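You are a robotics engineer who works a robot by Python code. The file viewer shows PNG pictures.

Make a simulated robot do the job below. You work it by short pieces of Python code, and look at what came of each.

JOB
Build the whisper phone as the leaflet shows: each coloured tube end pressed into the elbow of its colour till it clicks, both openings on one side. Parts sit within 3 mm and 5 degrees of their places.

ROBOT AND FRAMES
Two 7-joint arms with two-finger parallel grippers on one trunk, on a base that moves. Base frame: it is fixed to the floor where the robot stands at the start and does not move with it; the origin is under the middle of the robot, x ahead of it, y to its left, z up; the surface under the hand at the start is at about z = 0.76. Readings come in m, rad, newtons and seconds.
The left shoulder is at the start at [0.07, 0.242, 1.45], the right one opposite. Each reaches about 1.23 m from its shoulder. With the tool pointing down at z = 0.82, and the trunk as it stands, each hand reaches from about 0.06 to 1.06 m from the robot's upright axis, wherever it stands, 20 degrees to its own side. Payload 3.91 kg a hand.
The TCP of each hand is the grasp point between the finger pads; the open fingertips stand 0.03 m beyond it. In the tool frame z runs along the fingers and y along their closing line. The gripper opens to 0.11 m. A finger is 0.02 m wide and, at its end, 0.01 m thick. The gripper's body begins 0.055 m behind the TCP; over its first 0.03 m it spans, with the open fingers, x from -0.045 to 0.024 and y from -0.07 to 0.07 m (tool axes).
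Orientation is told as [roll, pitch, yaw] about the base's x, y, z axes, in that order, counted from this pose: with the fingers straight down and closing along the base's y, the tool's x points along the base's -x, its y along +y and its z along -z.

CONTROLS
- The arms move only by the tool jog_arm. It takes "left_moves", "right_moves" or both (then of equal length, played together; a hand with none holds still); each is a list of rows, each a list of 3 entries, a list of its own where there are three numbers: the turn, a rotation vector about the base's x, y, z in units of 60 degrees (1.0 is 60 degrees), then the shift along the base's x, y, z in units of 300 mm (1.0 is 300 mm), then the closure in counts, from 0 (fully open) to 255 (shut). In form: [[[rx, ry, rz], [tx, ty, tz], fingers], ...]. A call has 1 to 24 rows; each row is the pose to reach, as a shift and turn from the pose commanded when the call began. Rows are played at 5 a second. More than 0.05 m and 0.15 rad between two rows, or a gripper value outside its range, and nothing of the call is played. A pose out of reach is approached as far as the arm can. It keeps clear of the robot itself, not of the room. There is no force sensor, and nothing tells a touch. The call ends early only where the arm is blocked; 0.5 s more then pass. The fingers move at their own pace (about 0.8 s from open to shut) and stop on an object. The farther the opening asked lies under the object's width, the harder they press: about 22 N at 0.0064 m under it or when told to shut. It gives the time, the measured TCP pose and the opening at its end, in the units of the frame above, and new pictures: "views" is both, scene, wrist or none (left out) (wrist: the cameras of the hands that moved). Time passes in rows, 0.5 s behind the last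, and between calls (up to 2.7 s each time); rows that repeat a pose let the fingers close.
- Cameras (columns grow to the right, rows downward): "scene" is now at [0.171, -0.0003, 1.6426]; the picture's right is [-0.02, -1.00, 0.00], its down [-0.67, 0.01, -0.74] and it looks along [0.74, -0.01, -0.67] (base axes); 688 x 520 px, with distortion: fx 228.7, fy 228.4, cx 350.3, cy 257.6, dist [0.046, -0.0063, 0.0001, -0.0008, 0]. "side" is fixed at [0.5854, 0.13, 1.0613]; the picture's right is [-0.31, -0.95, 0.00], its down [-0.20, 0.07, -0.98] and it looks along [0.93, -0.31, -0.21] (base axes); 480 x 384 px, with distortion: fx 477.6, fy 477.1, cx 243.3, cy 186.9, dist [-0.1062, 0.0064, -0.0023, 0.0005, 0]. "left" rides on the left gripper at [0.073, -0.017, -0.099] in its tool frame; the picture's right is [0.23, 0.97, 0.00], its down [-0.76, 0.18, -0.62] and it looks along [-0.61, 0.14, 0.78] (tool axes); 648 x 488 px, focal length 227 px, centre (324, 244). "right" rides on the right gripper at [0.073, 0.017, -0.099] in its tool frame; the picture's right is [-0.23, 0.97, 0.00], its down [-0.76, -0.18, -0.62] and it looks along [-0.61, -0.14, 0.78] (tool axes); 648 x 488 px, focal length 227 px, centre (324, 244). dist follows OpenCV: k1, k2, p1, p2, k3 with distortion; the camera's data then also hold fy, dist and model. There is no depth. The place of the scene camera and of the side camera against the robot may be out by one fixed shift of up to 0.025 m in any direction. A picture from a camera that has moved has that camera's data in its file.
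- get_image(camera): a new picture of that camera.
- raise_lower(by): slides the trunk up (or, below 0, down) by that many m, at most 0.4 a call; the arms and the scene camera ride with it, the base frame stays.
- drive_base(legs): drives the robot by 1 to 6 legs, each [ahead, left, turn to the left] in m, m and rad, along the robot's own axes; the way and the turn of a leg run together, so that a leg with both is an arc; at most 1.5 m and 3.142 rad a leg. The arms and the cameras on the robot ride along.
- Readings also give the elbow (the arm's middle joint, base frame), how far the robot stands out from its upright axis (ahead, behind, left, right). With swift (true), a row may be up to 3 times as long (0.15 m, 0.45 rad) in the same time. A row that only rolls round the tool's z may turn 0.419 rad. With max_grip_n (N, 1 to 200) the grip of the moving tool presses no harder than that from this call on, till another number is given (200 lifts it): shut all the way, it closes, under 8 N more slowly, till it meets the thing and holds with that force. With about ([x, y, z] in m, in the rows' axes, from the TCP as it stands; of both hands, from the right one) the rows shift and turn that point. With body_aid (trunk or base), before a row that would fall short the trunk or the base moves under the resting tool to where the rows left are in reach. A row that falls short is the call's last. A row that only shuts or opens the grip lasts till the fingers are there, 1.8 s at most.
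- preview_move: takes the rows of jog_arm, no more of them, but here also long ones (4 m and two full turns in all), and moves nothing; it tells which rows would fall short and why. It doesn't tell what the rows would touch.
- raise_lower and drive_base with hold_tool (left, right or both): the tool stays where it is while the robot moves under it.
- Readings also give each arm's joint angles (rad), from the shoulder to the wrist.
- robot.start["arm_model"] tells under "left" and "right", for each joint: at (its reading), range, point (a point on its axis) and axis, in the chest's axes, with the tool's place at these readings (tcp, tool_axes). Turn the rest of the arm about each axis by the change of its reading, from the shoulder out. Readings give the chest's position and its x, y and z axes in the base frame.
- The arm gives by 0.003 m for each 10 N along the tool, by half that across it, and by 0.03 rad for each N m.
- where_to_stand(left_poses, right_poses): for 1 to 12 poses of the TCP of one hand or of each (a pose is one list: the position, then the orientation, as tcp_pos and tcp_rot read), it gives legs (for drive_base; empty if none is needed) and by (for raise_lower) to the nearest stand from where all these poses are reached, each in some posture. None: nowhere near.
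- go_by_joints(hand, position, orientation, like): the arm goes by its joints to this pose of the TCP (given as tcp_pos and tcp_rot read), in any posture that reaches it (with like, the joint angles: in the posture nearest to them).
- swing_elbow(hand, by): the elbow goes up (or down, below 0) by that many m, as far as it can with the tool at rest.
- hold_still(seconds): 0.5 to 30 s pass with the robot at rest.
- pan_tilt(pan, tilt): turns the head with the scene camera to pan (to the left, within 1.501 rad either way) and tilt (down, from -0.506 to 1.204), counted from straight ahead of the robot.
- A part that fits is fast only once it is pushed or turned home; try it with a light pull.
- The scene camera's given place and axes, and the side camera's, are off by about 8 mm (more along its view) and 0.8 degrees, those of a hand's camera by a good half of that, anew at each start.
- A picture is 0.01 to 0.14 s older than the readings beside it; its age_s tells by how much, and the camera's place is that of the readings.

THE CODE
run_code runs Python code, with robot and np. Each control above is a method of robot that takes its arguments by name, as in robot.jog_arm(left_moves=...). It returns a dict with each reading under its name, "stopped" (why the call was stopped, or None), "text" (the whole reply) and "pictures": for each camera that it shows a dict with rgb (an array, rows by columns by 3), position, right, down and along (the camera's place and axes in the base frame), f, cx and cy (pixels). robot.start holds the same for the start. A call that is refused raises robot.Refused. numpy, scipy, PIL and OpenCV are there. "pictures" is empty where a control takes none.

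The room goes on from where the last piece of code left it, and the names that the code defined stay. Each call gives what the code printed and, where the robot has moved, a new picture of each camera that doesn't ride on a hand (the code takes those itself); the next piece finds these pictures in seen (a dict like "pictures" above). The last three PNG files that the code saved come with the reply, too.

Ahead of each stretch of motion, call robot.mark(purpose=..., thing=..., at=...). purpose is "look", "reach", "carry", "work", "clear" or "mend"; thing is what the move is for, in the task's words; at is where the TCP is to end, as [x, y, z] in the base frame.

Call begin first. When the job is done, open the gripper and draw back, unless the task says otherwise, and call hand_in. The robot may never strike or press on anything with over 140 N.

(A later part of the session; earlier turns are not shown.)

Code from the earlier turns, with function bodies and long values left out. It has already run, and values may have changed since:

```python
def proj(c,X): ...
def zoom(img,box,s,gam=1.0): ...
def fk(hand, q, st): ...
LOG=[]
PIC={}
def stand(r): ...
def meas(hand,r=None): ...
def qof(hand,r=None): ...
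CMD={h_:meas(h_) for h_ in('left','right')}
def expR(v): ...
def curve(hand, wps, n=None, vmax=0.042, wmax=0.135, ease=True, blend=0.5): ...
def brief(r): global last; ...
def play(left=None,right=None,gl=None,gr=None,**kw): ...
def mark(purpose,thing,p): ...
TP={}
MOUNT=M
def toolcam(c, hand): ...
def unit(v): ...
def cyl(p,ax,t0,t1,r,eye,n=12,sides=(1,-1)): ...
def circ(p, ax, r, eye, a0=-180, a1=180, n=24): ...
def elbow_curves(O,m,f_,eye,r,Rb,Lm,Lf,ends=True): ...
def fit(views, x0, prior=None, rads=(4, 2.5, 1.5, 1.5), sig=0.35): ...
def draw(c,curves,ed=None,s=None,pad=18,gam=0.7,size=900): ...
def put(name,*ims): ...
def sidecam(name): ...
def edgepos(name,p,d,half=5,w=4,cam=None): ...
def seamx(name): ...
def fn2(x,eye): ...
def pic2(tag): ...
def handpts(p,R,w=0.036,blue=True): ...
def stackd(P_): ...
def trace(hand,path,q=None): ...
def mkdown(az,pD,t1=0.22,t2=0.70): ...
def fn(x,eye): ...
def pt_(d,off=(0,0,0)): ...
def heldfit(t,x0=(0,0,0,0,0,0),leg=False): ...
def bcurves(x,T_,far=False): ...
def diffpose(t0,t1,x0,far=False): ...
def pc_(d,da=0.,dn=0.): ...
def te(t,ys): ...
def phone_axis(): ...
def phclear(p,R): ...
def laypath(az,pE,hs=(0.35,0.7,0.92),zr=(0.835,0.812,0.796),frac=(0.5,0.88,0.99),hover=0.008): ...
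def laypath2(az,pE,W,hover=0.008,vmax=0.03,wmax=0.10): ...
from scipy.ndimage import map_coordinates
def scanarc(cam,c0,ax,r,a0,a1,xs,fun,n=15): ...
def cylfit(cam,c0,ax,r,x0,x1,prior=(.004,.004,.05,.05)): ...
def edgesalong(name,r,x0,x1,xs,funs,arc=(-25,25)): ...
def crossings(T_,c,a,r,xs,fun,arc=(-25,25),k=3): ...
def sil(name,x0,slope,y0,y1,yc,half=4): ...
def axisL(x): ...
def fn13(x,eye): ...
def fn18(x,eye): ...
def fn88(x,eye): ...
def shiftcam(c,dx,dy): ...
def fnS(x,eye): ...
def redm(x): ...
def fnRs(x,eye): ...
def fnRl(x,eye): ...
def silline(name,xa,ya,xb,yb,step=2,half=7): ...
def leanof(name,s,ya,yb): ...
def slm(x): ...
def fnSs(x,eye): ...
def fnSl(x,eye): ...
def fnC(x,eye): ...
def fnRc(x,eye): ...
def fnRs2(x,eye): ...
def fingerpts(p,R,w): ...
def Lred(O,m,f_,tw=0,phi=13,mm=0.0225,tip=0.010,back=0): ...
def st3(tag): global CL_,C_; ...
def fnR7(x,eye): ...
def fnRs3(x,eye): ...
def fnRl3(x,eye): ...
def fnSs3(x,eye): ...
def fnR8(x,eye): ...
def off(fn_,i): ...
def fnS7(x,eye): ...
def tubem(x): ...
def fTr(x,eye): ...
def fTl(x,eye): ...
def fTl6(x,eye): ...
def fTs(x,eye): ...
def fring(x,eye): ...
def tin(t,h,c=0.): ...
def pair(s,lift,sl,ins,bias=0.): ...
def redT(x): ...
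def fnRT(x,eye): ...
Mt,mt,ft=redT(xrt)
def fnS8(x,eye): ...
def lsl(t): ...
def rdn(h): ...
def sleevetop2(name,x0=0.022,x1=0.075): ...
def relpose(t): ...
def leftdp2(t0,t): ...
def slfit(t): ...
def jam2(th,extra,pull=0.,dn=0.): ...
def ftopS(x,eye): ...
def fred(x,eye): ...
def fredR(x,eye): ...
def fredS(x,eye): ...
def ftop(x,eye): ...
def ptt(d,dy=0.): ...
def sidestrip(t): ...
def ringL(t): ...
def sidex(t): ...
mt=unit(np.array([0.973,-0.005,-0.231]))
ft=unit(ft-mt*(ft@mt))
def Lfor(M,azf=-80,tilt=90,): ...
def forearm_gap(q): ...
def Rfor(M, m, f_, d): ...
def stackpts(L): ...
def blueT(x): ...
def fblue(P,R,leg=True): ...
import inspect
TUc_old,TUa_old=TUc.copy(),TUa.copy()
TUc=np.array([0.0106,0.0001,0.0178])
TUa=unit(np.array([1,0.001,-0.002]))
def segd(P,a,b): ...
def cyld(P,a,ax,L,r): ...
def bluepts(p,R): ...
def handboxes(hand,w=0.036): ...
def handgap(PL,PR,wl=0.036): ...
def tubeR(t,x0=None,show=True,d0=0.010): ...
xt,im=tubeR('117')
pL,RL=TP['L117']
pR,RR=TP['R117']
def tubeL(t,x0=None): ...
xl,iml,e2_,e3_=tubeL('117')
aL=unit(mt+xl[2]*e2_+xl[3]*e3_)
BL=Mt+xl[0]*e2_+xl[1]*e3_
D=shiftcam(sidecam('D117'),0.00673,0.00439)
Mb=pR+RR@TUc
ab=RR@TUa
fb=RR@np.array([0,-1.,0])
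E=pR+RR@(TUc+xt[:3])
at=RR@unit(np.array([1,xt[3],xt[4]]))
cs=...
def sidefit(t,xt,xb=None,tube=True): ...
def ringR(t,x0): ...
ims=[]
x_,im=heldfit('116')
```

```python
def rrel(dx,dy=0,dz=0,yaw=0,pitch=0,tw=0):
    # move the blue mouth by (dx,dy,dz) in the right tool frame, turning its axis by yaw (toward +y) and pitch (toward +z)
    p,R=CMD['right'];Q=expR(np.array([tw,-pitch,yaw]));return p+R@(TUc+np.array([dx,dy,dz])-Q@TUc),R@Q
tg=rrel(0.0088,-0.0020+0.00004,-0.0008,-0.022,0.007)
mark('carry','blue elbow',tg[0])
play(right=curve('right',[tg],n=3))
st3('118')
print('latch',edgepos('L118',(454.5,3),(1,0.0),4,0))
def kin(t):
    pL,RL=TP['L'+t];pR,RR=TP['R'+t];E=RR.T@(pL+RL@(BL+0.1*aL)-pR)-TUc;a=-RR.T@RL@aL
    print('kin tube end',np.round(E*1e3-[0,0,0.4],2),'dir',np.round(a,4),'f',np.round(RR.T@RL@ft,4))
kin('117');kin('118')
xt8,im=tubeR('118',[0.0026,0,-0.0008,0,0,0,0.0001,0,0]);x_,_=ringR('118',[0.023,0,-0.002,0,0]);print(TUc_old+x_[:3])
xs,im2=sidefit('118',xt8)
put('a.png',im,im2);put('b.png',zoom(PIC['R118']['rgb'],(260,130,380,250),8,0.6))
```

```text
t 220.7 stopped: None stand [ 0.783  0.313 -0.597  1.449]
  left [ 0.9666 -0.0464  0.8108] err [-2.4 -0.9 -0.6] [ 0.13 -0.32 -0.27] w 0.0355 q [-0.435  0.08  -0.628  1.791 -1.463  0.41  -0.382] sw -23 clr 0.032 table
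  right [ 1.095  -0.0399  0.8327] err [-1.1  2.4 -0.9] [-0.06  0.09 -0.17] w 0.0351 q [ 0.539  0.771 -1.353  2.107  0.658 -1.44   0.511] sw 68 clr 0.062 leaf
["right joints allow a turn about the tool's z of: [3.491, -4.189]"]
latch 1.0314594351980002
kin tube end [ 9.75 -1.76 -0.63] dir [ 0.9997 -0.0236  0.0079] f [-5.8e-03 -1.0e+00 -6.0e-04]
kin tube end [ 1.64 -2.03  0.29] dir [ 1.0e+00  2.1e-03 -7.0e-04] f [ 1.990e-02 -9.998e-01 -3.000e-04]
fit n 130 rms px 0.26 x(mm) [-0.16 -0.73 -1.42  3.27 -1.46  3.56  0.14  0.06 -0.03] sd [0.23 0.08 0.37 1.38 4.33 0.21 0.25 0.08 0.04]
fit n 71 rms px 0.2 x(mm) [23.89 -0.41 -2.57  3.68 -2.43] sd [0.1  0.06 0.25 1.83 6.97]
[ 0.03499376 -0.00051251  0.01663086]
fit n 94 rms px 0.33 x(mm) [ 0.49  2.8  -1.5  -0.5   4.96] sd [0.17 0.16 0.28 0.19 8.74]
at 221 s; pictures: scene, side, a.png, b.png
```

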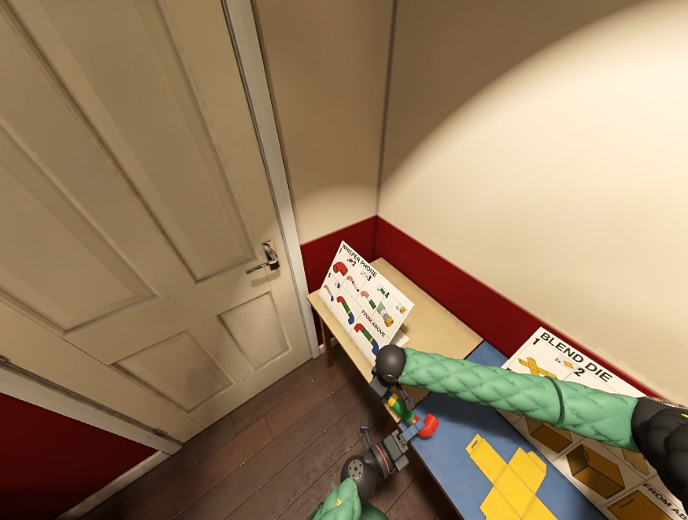

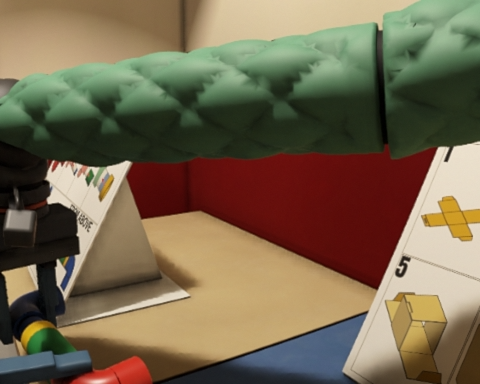

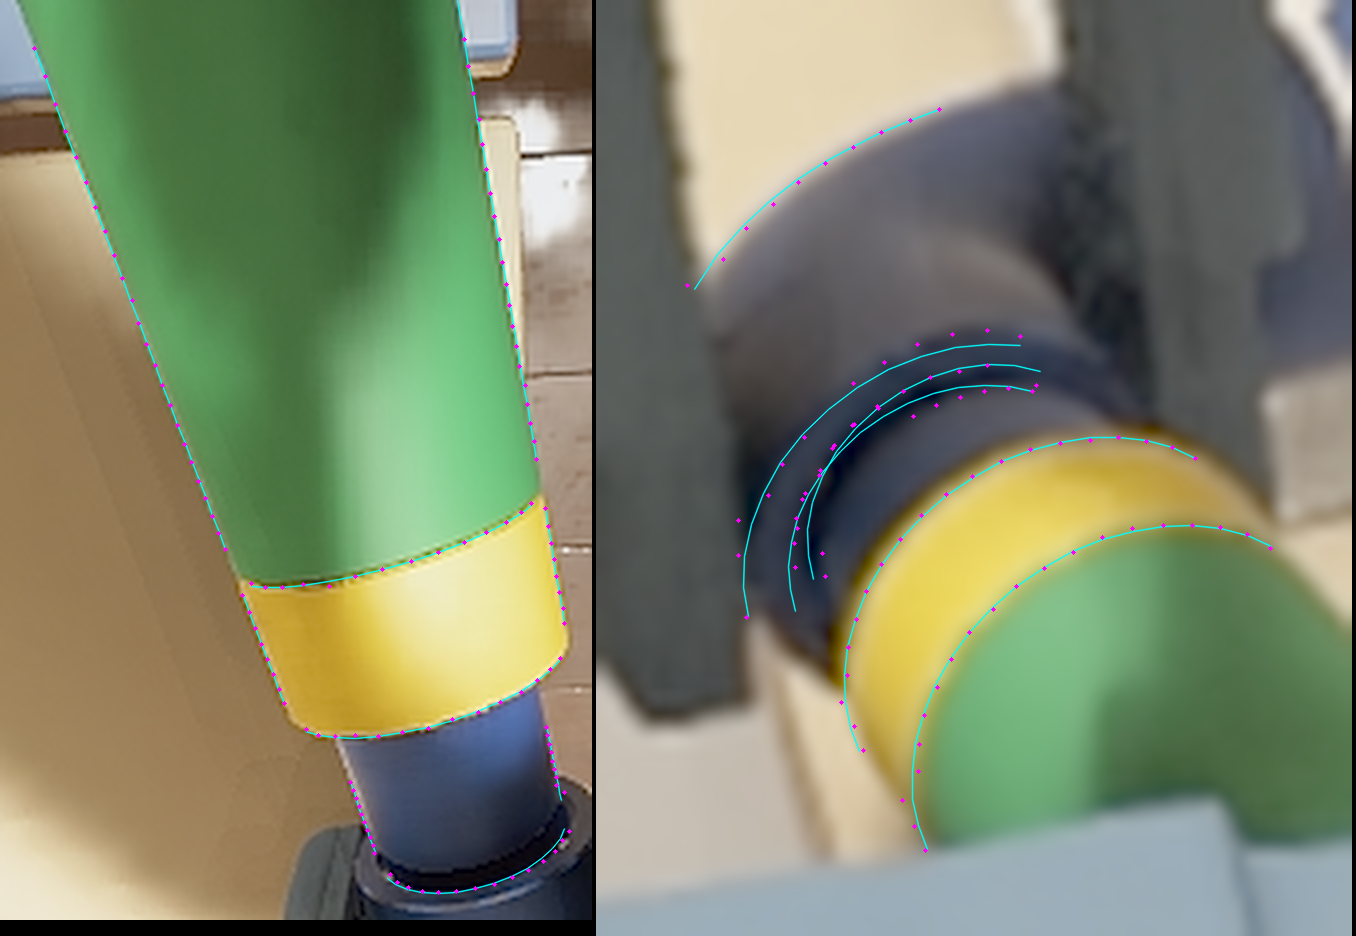

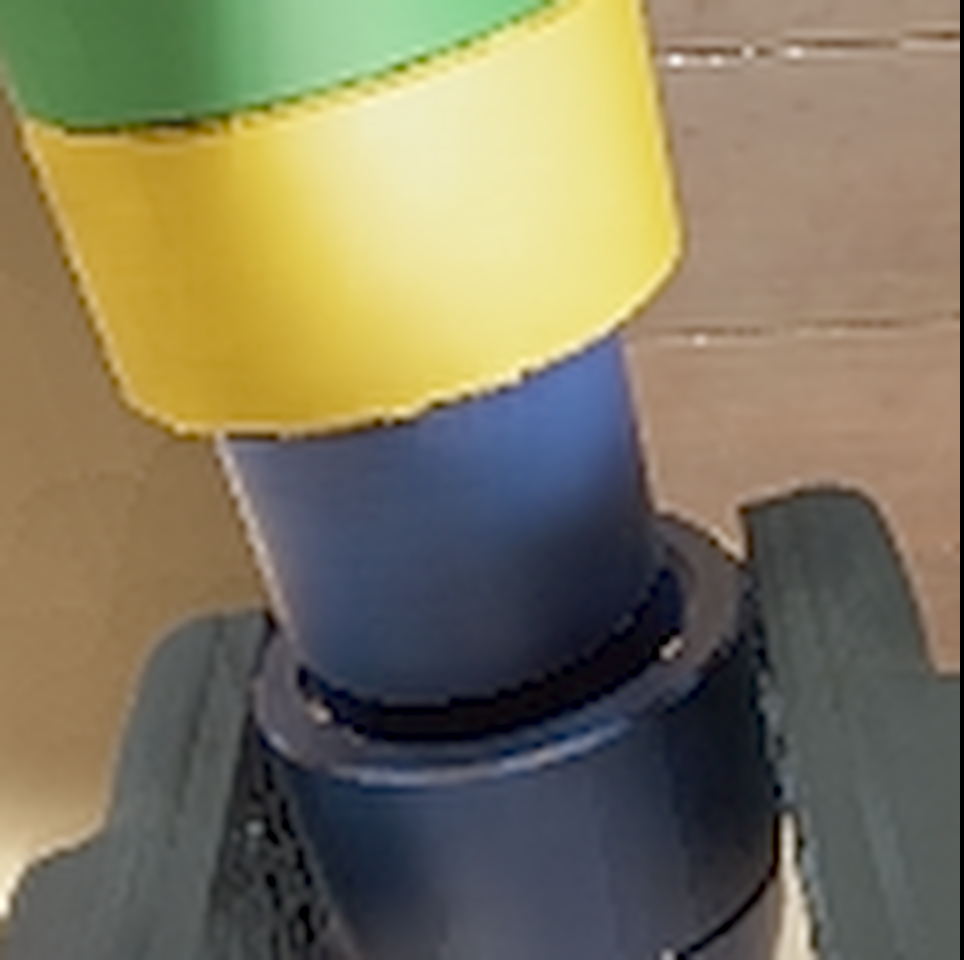

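```python
tg=rrel(0.0018,-0.0007,-0.0001,0.001,0)
mark('work','blue elbow onto the blue tube end',rrel(0.023,-0.0007)[0])
pr=curve('right',[tg],n=2)
play(left=[CMD['left']]*2,right=pr,max_grip_n=9)
def chk(t,xg,side=False):
    st3(t)
    print('latch',round(edgepos('L'+t,(454.5,3),(1,0.0),4,0),2),'top',round(sleevetop2('R'+t),2),'seam',round(seamx('R'+t),2))
    kin(t);x_,im=ringR(t,[xg,0,-0.0025,0,0]);print('ring rel mouth',np.round((TUc_old+x_[:3]-TUc)*1e3,2),'yaw,pitch',np.round(x_[3:],4));tubeL(t)
    put('a.png',zoom(PIC['R'+t]['rgb'],(250,100,390,260),6,0.6),zoom(PIC['L'+t]['rgb'],(280,0,500,280),3.4,0.7))
    return x_
print(sleevetop2('R118'));tubeL('118')
x9=chk('119',0.0222)
```

```text
t 221.3 stopped: None stand [ 0.782  0.313 -0.598  1.449]
  left [ 0.9655 -0.0473  0.8108] err [-3.4 -1.8 -0.6] [-0.03 -0.08  0.01] w 0.0354 q [-0.438  0.079 -0.627  1.789 -1.456  0.41  -0.386] sw -24 clr 0.033 table
  right [ 1.0931 -0.0426  0.8342] err [-1.4  0.8  0.6] [ 0.05  0.11 -0.11] w 0.0352 q [ 0.539  0.775 -1.353  2.11   0.661 -1.436  0.51 ] sw 68 clr 0.063 leaf
["left joints allow a turn about the tool's z of: [0.0, -5.76]", "right joints allow a turn about the tool's z of: [3.491, -4.189]"]
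51.400000000000844
fit n 96 rms px 0.25 x(mm) [  1.35   0.61 -17.22  -7.43   0.02  -0.24] sd [0.23 0.06 4.43 1.15 0.1  0.21]
latch 1.02 top 49.25 seam -9.55
kin tube end [0.19 0.59 1.35] dir [ 1.     -0.0032 -0.0057] f [ 0.0145 -0.9999 -0.0024]
fit n 73 rms px 0.2 x(mm) [21.34  1.93 -1.52 -3.9   7.  ] sd [0.1  0.06 0.26 1.6  6.82]
ring rel mouth [21.84  1.73 -0.12] yaw,pitch [-0.0039  0.007 ]
fit n 96 rms px 0.25 x(mm) [  1.43   0.6  -18.43  -7.49   0.05  -0.33] sd [0.22 0.06 4.41 1.16 0.1  0.21]
at 221 s; pictures: scene, side, a.png
```

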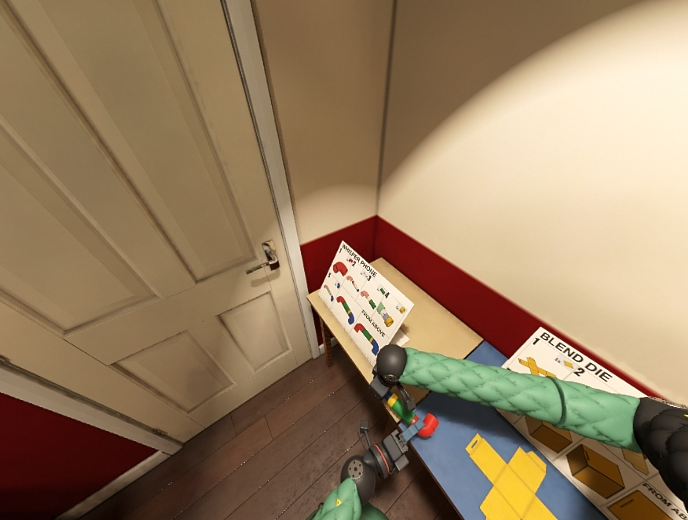

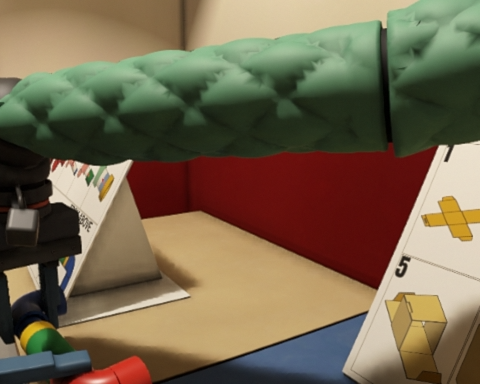

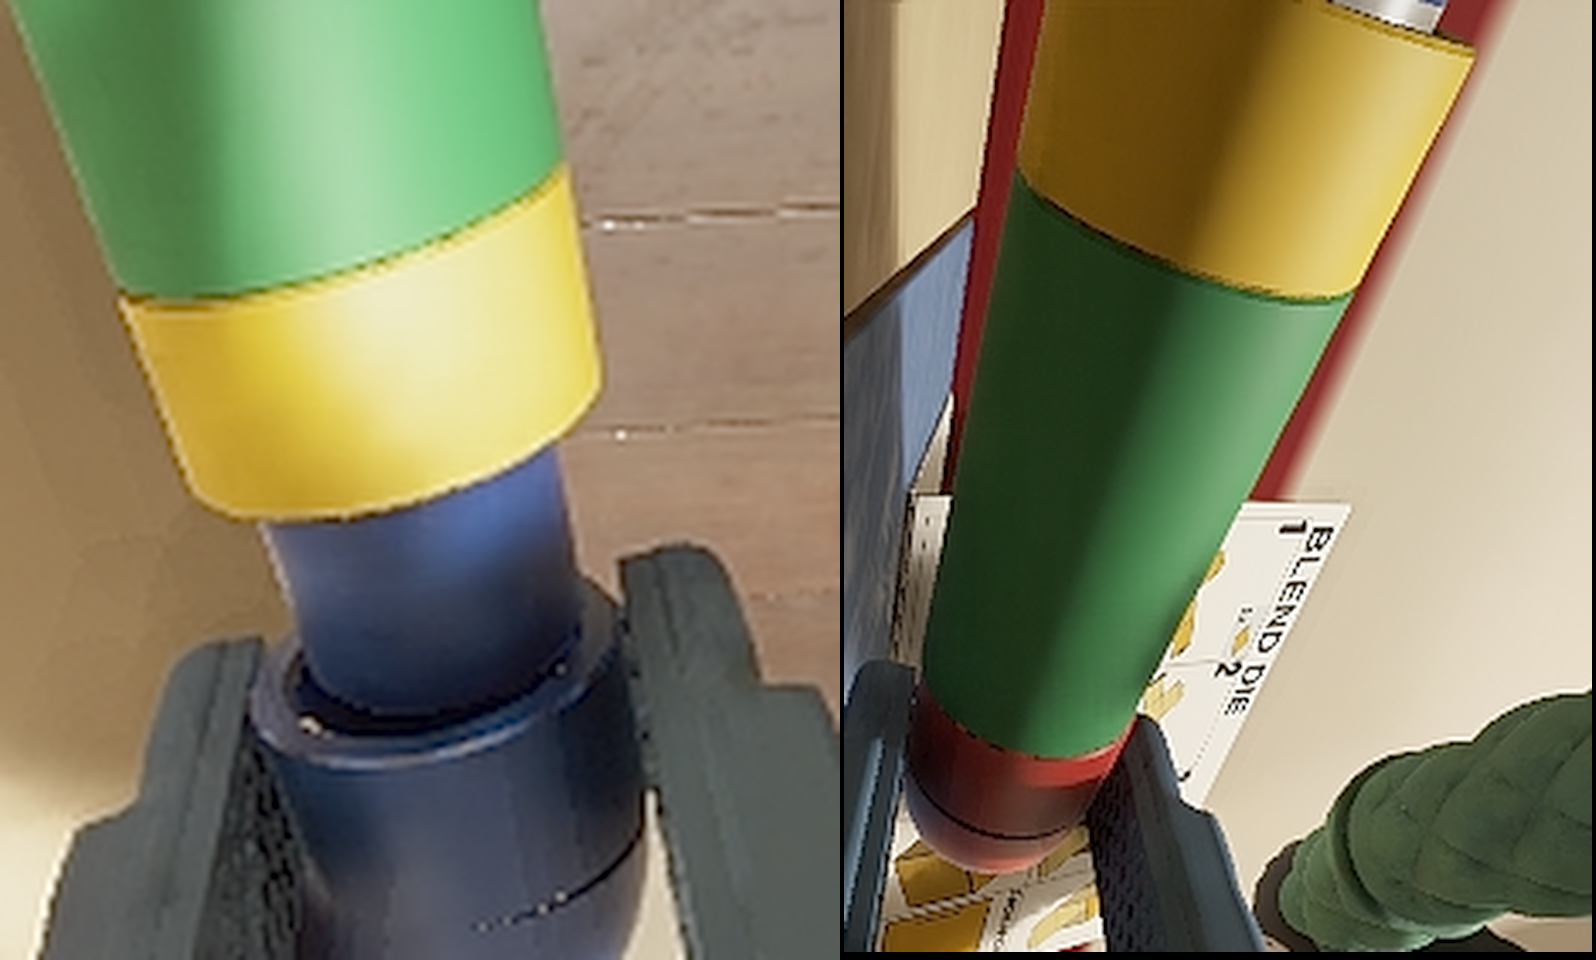

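```python
print(last['text'])
print(len(LOG))
for r in LOG[-26:]:
    s=stand(r);o=[]
    for hd in('left','right'):
        p,R=meas(hd,r);pf=fk(hd,qof(hd,r) if 'r' in qof.__code__.co_varnames else qof(hd),s)[0]
        o.append((np.round(p*1e3,1),np.round((pf-p)*1e3,1)))
    print(r['clock'],np.round(s,4),*o[0],*o[1])
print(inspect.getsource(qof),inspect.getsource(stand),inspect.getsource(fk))
```

```text
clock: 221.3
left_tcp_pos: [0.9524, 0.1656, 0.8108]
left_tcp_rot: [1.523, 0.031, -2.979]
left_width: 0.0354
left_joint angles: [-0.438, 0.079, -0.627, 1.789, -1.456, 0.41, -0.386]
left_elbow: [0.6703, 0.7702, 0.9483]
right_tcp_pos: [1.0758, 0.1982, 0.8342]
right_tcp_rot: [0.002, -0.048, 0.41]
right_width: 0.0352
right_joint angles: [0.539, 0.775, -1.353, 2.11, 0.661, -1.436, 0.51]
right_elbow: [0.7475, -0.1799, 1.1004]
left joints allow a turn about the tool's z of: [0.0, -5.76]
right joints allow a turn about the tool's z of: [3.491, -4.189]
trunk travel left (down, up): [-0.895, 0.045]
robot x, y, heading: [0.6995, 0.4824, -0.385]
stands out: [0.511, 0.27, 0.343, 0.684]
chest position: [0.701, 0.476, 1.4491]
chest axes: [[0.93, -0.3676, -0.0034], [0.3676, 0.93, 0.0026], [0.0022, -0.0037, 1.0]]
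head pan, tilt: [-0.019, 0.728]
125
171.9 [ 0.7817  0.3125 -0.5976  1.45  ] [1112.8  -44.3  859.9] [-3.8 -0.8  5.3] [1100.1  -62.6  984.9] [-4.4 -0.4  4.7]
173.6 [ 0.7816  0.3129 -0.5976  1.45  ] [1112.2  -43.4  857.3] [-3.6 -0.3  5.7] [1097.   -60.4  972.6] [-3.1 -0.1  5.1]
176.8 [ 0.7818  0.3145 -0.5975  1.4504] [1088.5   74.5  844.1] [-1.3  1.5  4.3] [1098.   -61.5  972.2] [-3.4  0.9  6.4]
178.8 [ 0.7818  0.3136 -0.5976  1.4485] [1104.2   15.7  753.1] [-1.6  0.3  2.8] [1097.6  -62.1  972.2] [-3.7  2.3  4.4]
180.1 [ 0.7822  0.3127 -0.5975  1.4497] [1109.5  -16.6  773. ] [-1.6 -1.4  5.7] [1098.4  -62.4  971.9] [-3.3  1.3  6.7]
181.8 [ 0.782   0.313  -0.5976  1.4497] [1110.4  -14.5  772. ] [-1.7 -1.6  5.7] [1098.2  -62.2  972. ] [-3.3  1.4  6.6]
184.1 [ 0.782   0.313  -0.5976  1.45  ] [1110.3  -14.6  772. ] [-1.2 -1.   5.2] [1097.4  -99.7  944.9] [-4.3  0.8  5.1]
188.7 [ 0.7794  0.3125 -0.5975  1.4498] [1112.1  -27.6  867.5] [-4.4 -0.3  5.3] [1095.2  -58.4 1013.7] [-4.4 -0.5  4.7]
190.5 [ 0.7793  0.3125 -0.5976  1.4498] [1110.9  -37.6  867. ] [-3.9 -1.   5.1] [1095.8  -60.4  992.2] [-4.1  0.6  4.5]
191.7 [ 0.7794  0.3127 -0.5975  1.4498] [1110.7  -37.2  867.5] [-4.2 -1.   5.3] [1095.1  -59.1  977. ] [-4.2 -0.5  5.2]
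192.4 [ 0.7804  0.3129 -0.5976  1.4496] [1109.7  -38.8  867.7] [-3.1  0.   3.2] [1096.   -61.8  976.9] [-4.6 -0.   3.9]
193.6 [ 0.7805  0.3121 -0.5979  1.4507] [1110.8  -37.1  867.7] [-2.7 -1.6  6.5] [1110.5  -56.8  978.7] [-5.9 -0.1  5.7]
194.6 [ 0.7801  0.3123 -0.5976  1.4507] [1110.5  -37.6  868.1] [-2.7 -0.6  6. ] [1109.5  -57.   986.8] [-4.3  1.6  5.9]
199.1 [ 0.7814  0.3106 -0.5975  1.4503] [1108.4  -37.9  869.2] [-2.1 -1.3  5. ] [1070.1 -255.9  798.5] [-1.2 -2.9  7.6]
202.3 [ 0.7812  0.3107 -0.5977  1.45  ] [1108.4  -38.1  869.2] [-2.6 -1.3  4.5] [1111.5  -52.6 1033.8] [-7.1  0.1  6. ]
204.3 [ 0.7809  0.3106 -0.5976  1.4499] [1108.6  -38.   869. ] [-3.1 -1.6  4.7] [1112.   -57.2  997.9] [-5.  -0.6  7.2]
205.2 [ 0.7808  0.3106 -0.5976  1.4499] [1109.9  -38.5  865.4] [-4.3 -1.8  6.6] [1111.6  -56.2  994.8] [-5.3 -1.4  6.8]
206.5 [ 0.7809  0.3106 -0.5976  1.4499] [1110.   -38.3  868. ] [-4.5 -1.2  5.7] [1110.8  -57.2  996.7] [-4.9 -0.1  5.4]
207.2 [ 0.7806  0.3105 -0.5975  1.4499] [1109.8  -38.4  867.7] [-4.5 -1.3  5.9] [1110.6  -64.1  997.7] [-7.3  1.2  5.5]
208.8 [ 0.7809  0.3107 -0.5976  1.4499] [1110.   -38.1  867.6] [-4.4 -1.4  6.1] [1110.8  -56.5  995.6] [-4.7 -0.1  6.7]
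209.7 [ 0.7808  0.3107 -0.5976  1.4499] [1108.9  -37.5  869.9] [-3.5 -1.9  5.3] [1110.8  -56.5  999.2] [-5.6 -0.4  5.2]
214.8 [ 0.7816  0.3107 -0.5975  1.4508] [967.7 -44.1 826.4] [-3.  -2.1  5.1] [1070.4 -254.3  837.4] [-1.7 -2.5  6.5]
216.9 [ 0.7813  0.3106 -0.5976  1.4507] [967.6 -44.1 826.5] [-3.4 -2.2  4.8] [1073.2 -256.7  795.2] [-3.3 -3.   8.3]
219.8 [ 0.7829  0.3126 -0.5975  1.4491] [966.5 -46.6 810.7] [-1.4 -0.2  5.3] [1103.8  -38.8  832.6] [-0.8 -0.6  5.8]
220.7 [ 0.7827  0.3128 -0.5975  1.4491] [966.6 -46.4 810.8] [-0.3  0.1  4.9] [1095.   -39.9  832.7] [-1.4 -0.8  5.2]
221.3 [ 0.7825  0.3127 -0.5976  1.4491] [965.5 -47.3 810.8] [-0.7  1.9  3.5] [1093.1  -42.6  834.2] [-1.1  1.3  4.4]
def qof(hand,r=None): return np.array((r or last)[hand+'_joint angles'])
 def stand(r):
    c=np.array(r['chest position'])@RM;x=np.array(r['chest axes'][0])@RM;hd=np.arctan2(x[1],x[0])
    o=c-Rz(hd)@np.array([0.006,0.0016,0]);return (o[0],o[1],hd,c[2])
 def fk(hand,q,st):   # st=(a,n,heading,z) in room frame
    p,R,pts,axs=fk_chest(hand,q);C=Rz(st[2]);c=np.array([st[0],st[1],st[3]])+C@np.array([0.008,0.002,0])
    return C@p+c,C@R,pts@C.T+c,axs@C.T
at 221 s; pictures: none, as the robot has not moved
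```

```python
tg=rrel(0.0,0.0017,0.0009,-0.003,0)
play(left=[CMD['left']]*4,right=[tg]*4,max_grip_n=5)
x10=chk('120',0.0213)
```

```text
t 222.2 stopped: None stand [ 0.783  0.313 -0.598  1.449]
  left [ 0.9669 -0.0448  0.8118] err [-2.   0.8  0.4] [ 0.16  0.14 -0.05] w 0.0356 q [-0.436  0.08  -0.628  1.792 -1.461  0.407 -0.377] sw -23 clr 0.033 table
  right [ 1.0936 -0.0411  0.8329] err [-0.5  0.6  0.2] [ 0.13  0.3  -0.28] w 0.0357 q [ 0.538  0.775 -1.353  2.11   0.661 -1.436  0.51 ] sw 68 clr 0.063 leaf
["left joints allow a turn about the tool's z of: [0.0, -5.76]", "right joints allow a turn about the tool's z of: [3.491, -4.189]"]
latch 1.02 top 48.25 seam -9.6
kin tube end [-1.38  0.11  0.42] dir [ 1.     -0.0032 -0.0045] f [ 1.460e-02 -9.999e-01 -9.000e-04]
fit n 74 rms px 0.21 x(mm) [20.82  0.38 -2.67 -2.63 -2.51] sd [0.1  0.06 0.25 1.56 6.53]
ring rel mouth [21.32  0.18 -1.27] yaw,pitch [-0.0026 -0.0025]
fit n 96 rms px 0.25 x(mm) [  1.41   0.59 -18.29  -7.88   0.03  -0.3 ] sd [0.23 0.06 4.41 1.15 0.1  0.21]
at 222 s; pictures: scene, side, a.png
```

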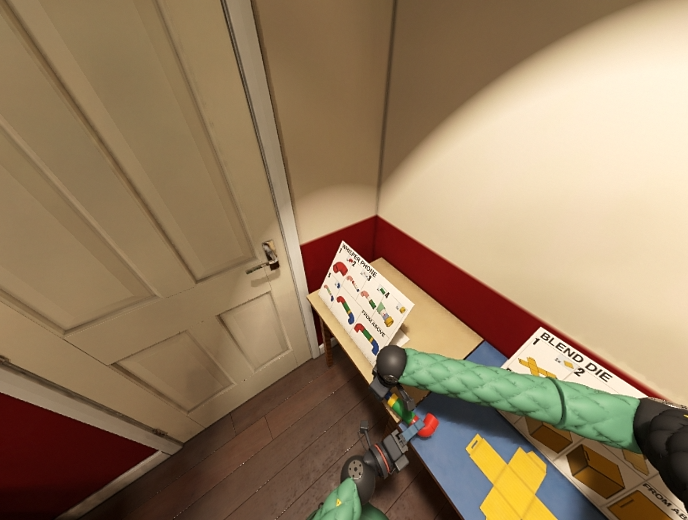

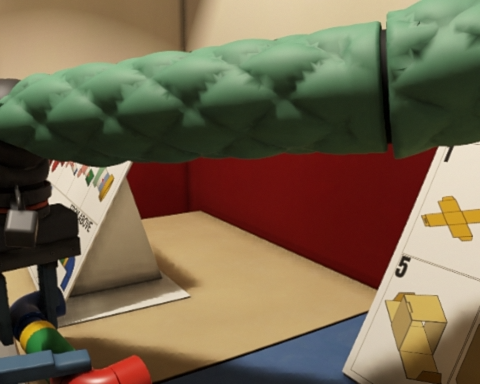

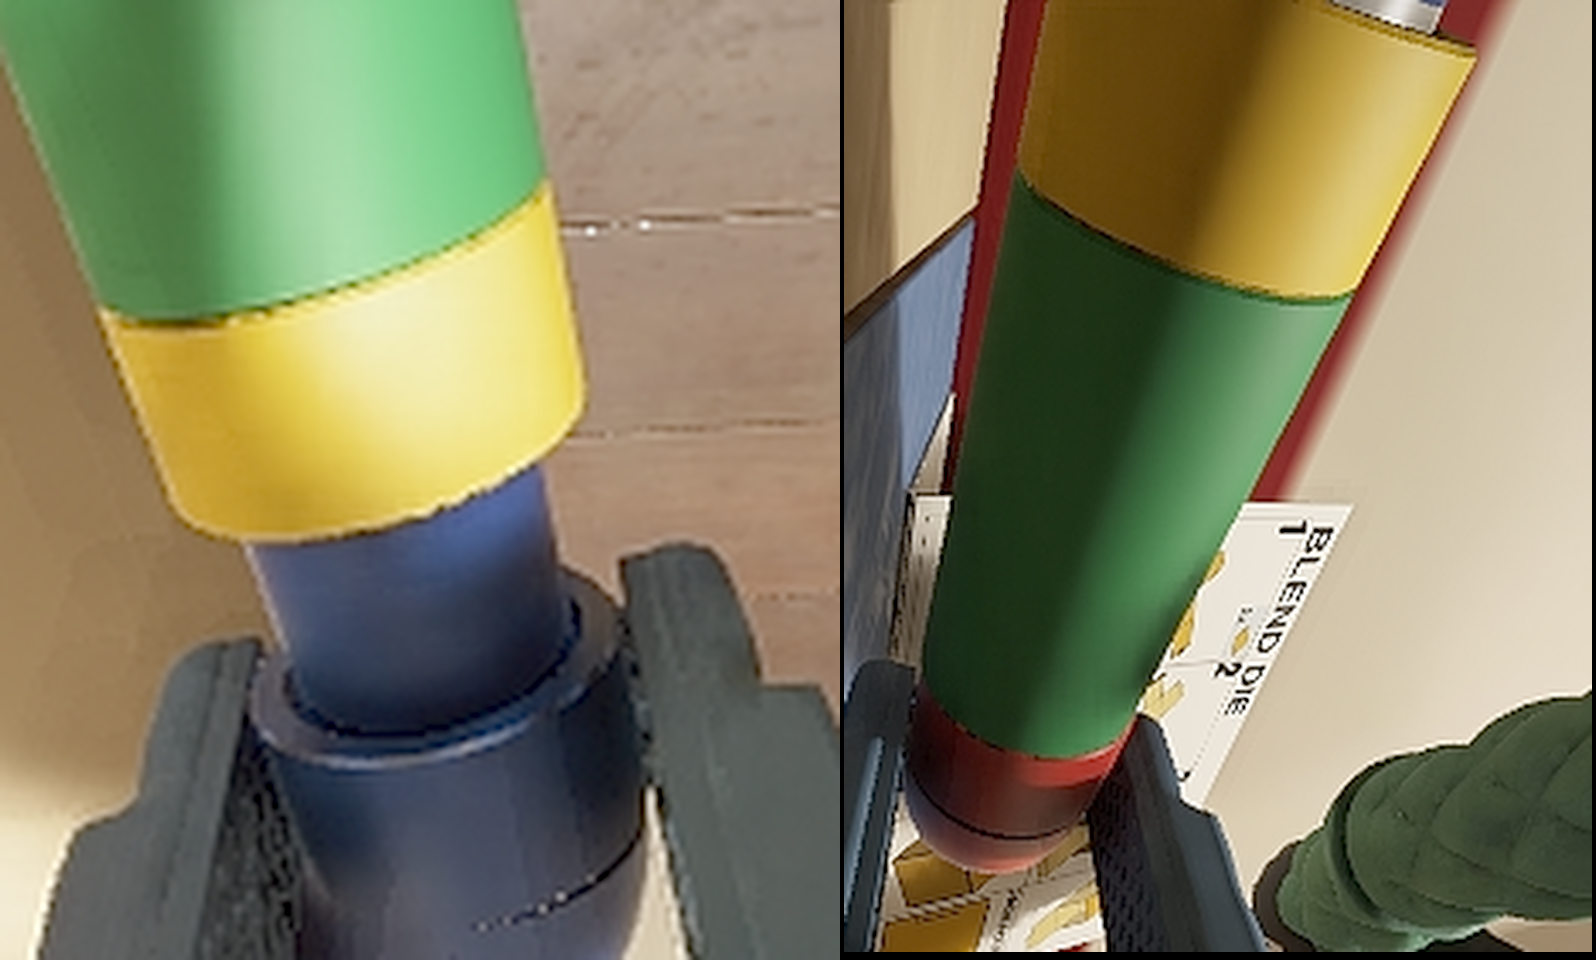

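```python
tg=rrel(0.007,0.00015,-0.00025,-0.001,0)
play(right=curve('right',[tg],n=5),max_grip_n=9)
x11=chk('121',0.0140)
```

```text
t 223.5 stopped: None stand [ 0.783  0.313 -0.598  1.449]
  left [ 0.9661 -0.0445  0.8112] err [-2.9  1.1 -0.2] [-0.09 -0.13  0.06] w 0.0356 q [-0.438  0.079 -0.625  1.791 -1.454  0.412 -0.391] sw -23 clr 0.033 table
  right [ 1.0869 -0.0413  0.833 ] err [-0.3  1.5  0.4] [ 0.01  0.05 -0.17] w 0.0355 q [ 0.532  0.787 -1.354  2.117  0.654 -1.428  0.506] sw 69 clr 0.065 leaf
["right joints allow a turn about the tool's z of: [3.491, -4.189]"]
latch 0.09 top 42.25 seam -9.6
kin tube end [-6.45  1.12  0.07] dir [ 1.0e+00  3.0e-04 -5.5e-03] f [ 0.0181 -0.9998 -0.0031]
fit n 79 rms px 0.19 x(mm) [15.01  0.36 -2.78 10.38 -0.74] sd [0.09 0.06 0.26 1.44 6.01]
ring rel mouth [15.51  0.16 -1.38] yaw,pitch [ 0.0104 -0.0007]
fit n 96 rms px 0.23 x(mm) [ 1.51  0.69 -8.76 -6.95  0.03 -0.17] sd [0.23 0.06 4.34 1.12 0.09 0.2 ]
at 224 s; pictures: scene, side, a.png
```

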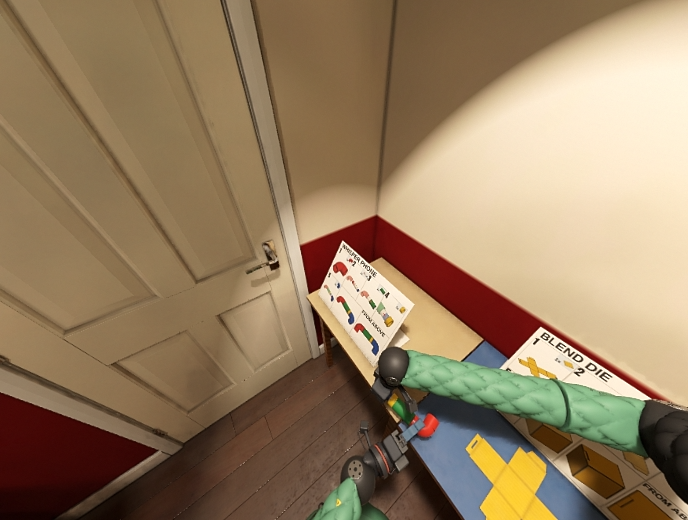

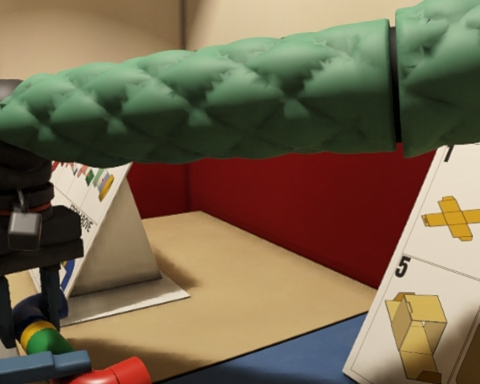

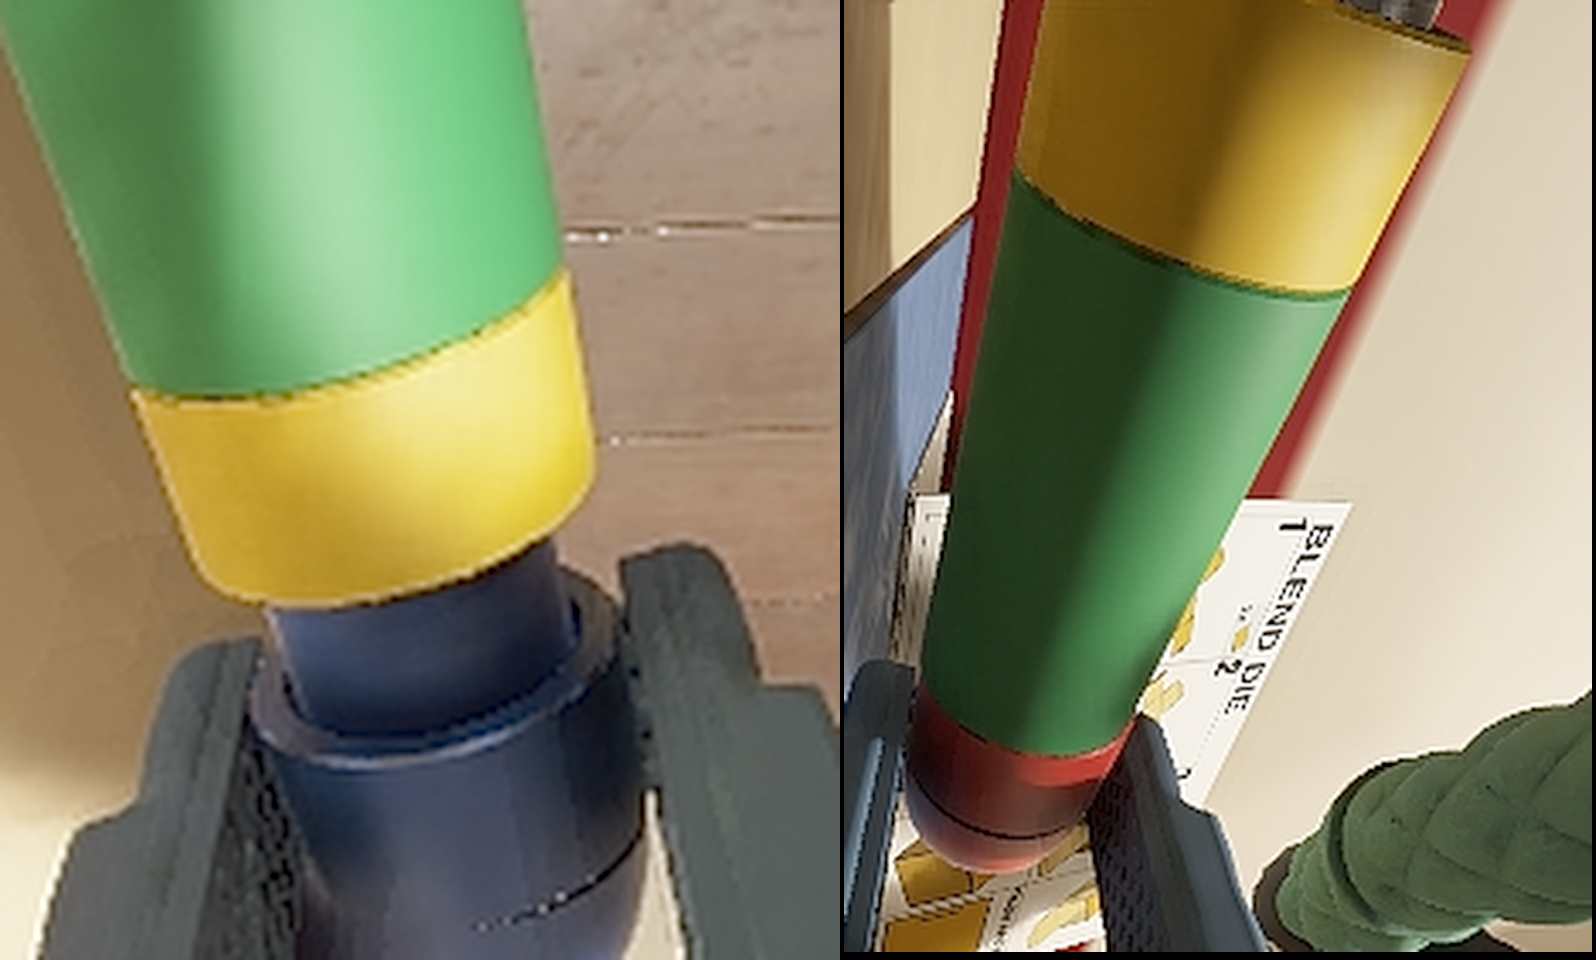

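```python
def dimg(a,b,box,s,g=3):
    A=PIC[a]['f32'];B=PIC[b]['f32'];d=128+g*(B*A.mean()/B.mean()-A)
    return [zoom(A,box,s,0.6),zoom(B,box,s,0.6),zoom(np.clip(d,0,255),box,s,1)]
put('a.png',*dimg('L120','L121',(285,180,385,270),6))
put('b.png',*dimg('L120','L121',(410,0,480,50),9))
put('c.png',*dimg('D120','D121',(60,340,160,384),6))
for t in('117','118','119','120','121'):
    print(t,[round(edgepos('D'+t,p,d,3,3),2) for p,d in(((146,366),(1,-0.45)),((120,361),(0.3,1)))],[round(edgepos('L'+t,p,d,3,3),2) for p,d in(((328,256),(0,1)),((310,249),(-0.7,0.7)),((350,246),(0.7,0.7)),((330,245),(0,1)))])
```

```text
117 [np.float64(-0.17), np.float64(0.8)] [np.float64(0.27), np.float64(1.74), np.float64(1.73), np.float64(1.64)]
118 [np.float64(-0.19), np.float64(0.58)] [np.float64(0.24), np.float64(1.73), np.float64(1.54), np.float64(1.63)]
119 [np.float64(-0.42), np.float64(0.14)] [np.float64(0.26), np.float64(1.75), np.float64(1.7), np.float64(1.63)]
120 [np.float64(-0.42), np.float64(-0.41)] [np.float64(0.28), np.float64(1.73), np.float64(1.43), np.float64(1.63)]
121 [np.float64(-1.08), np.float64(0.43)] [np.float64(0.4), np.float64(1.83), np.float64(1.19), np.float64(1.6)]
at 224 s; pictures: a.png, b.png, c.png
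```

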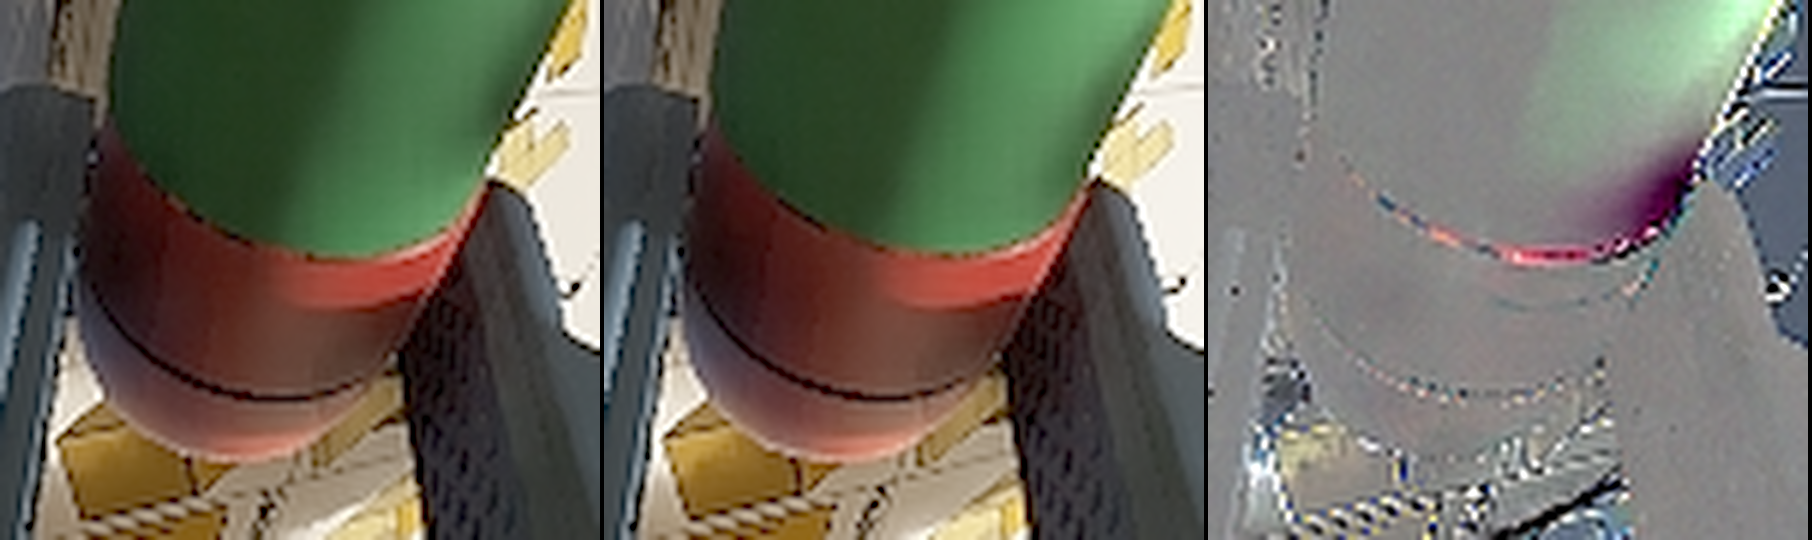

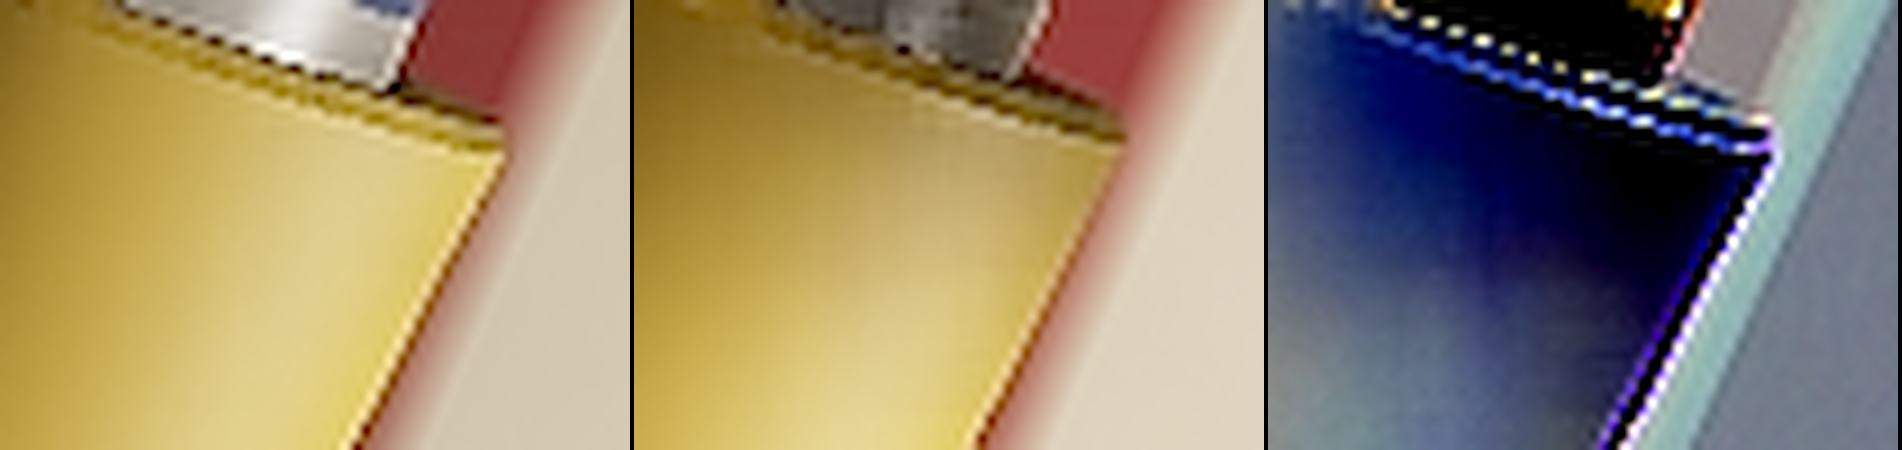

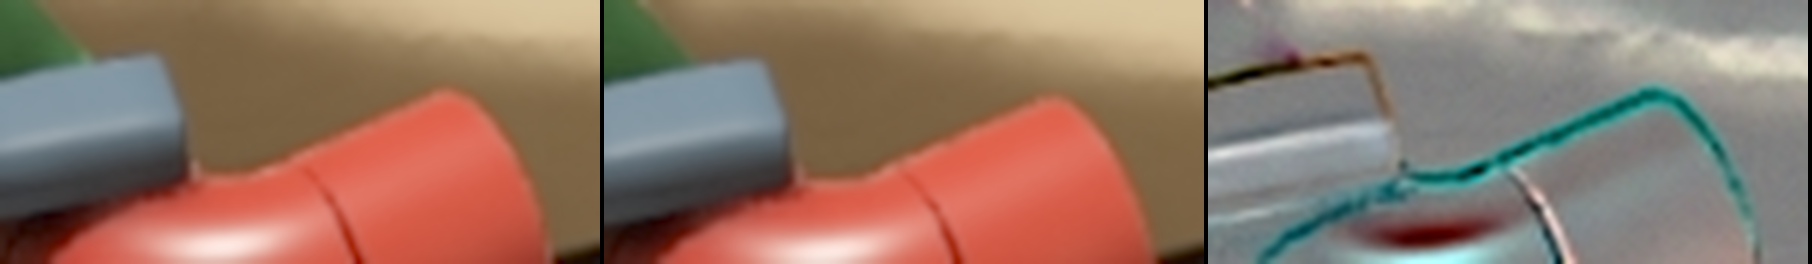

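```python
T0=toolcam(PIC['L120'],'left');eye=T0['position']
O_=Mt-0.042*mt
seamC=circ(Mt-0.0202*mt,mt,0.018,eye,-55,55,12)[0]
def darkline(name,C,cam,half=2.5):
    im=PIC[name]['f32'][...,0];u=proj(cam,C);tg=unit(np.gradient(u,axis=0));nr=np.c_[-tg[:,1],tg[:,0]];ts=np.arange(-half,half+.01,0.05);out=[]
    for p,n,t_ in zip(u,nr,tg):
        P=p+ts[:,None,None]*n+np.arange(-2,3)[None,:,None]*t_;v=map_coordinates(im,[P[...,1],P[...,0]],order=1).mean(1)
        b=np.linspace(v[:8].mean(),v[-8:].mean(),len(v));d=np.maximum((b-v)/b-0.3*((b-v)/b).max(),0);out.append(d@ts/d.sum())
    return np.array(out),nr
for t in('117','118','119','120','121'):
    d,nr=darkline('L'+t,seamC,T0);print(t,np.round(d,2),round(d[3:9].mean(),3))
def rigid(C,dl,piv): return piv+(C-piv)@expR(dl*np.cross(mt,e2_)).T
for px in(-0.008,0,0.008):
    piv=Mt+(px-Mt[0])/mt[0]*mt
    pred=((proj(T0,rigid(seamC,0.0095,piv))-proj(T0,seamC))*nr).sum(1)
    S=elbow_curves(O_,mt,e2_,eye,0.018,0.022,0.042,0.048)
    q=Mt-0.034*mt-0.0115*e2_
    print(px,np.round(pred,2),round(pred[3:9].mean(),3),'bend',np.round(proj(T0,q),1),np.round(proj(T0,rigid(q[None],0.0095,piv))-proj(T0,q),2))
# tube's top edge: expected shift for the same turn
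top=cyl(BL,aL,0.0795,0.081,0.0135,eye,3);top=max(top,key=lambda c:proj(T0,c)[:,0].mean());u=proj(T0,top);tg=unit(u[-1]-u[0]);n=np.array([-tg[1],tg[0]])
print(u,(proj(T0,rigid(top,0.0095,Mt-0.0204*mt))-u)@n/abs(n[0]))
```

```text
117 [-0.53 -1.14 -1.09 -1.11 -1.06 -1.02 -1.09 -1.22 -1.39 -1.5  -1.72 -1.7 ] -1.149
118 [-0.61 -1.12 -1.09 -1.11 -1.06 -1.02 -1.1  -1.21 -1.39 -1.5  -1.74 -1.71] -1.149
119 [-0.6  -1.12 -1.08 -1.09 -1.06 -1.02 -1.1  -1.21 -1.39 -1.51 -1.73 -1.64] -1.145
120 [-1.01 -1.09 -1.05 -1.06 -1.05 -1.02 -1.1  -1.22 -1.4  -1.51 -1.71 -1.6 ] -1.142
121 [-0.82 -1.22 -1.22 -1.19 -1.2  -1.22 -1.33 -1.32 -1.42 -1.68 -1.83 -1.64] -1.282
-0.008 [-0.12 -0.15 -0.2  -0.24 -0.27 -0.29 -0.3  -0.29 -0.28 -0.25 -0.21 -0.18] -0.278 bend [[320.4 251.3]] [[ 0.03 -0.04]]
0 [-0.05 -0.08 -0.12 -0.15 -0.17 -0.19 -0.19 -0.19 -0.17 -0.14 -0.11 -0.09] -0.175 bend [[320.4 251.3]] [[0.02 0.06]]
0.008 [ 0.01 -0.01 -0.03 -0.05 -0.07 -0.08 -0.08 -0.08 -0.06 -0.04 -0.02  0.01] -0.072 bend [[320.4 251.3]] [[0.   0.16]]
[[453.56932161   3.36110982]
 [455.41128801  -0.51865741]
 [457.28850293  -4.47266921]] [-1.09101893 -1.10946003 -1.12824813]
at 224 s; pictures: none, as the robot has not moved
```

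```python
tg=rrel(0.0115,0.0002,-0.0002,0.004,0)
play(right=curve('right',[tg],n=7))
def redchk(t,t0='120'):
    d,_=darkline('L'+t,seamC,T0);d0,_=darkline('L'+t0,seamC,T0)
    print('red seam',round((d-d0)[3:9].mean(),3),np.round(d-d0,2),'bend',round(edgepos('L'+t,(328,256),(0,1),3,3)-edgepos('L'+t0,(328,256),(0,1),3,3),2))
x12=chk('122',0.0030);redchk('122')
```

```text
t 225.3 stopped: None stand [ 0.783  0.313 -0.598  1.449]
  left [ 0.9662 -0.0445  0.8112] err [-2.8  1.  -0.2] [-0.09 -0.25  0.06] w 0.0356 q [-0.438  0.079 -0.625  1.791 -1.454  0.412 -0.391] sw -23 clr 0.033 table
  right [ 1.0756 -0.0451  0.8306] err [-0.4 -0.2 -1.7] [0.   0.04 0.06] w 0.0355 q [ 0.52   0.806 -1.356  2.131  0.648 -1.419  0.508] sw 69 clr 0.071 blend
["right joints allow a turn about the tool's z of: [3.665, -4.189]"]
latch -3.37 top 29.9 seam -9.65
kin tube end [-18.67   0.85  -0.68] dir [ 1.0e+00  4.0e-04 -3.7e-03] f [ 0.0182 -0.9998 -0.004 ]
fit n 83 rms px 0.24 x(mm) [  2.98   0.47  -2.15   9.13 -18.71] sd [0.1  0.07 0.29 1.37 6.18]
ring rel mouth [ 3.48  0.27 -0.75] yaw,pitch [ 0.0091 -0.0187]
fit n 96 rms px 0.31 x(mm) [  2.13   0.87 -20.71   4.24   0.12  -0.74] sd [0.24 0.06 4.77 1.16 0.1  0.22]
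red seam -0.18 [ 0.29 -0.14 -0.23 -0.18 -0.18 -0.27 -0.24 -0.15 -0.06 -0.25 -0.14 -0.02] bend 0.18
at 225 s; pictures: scene, side, a.png
```

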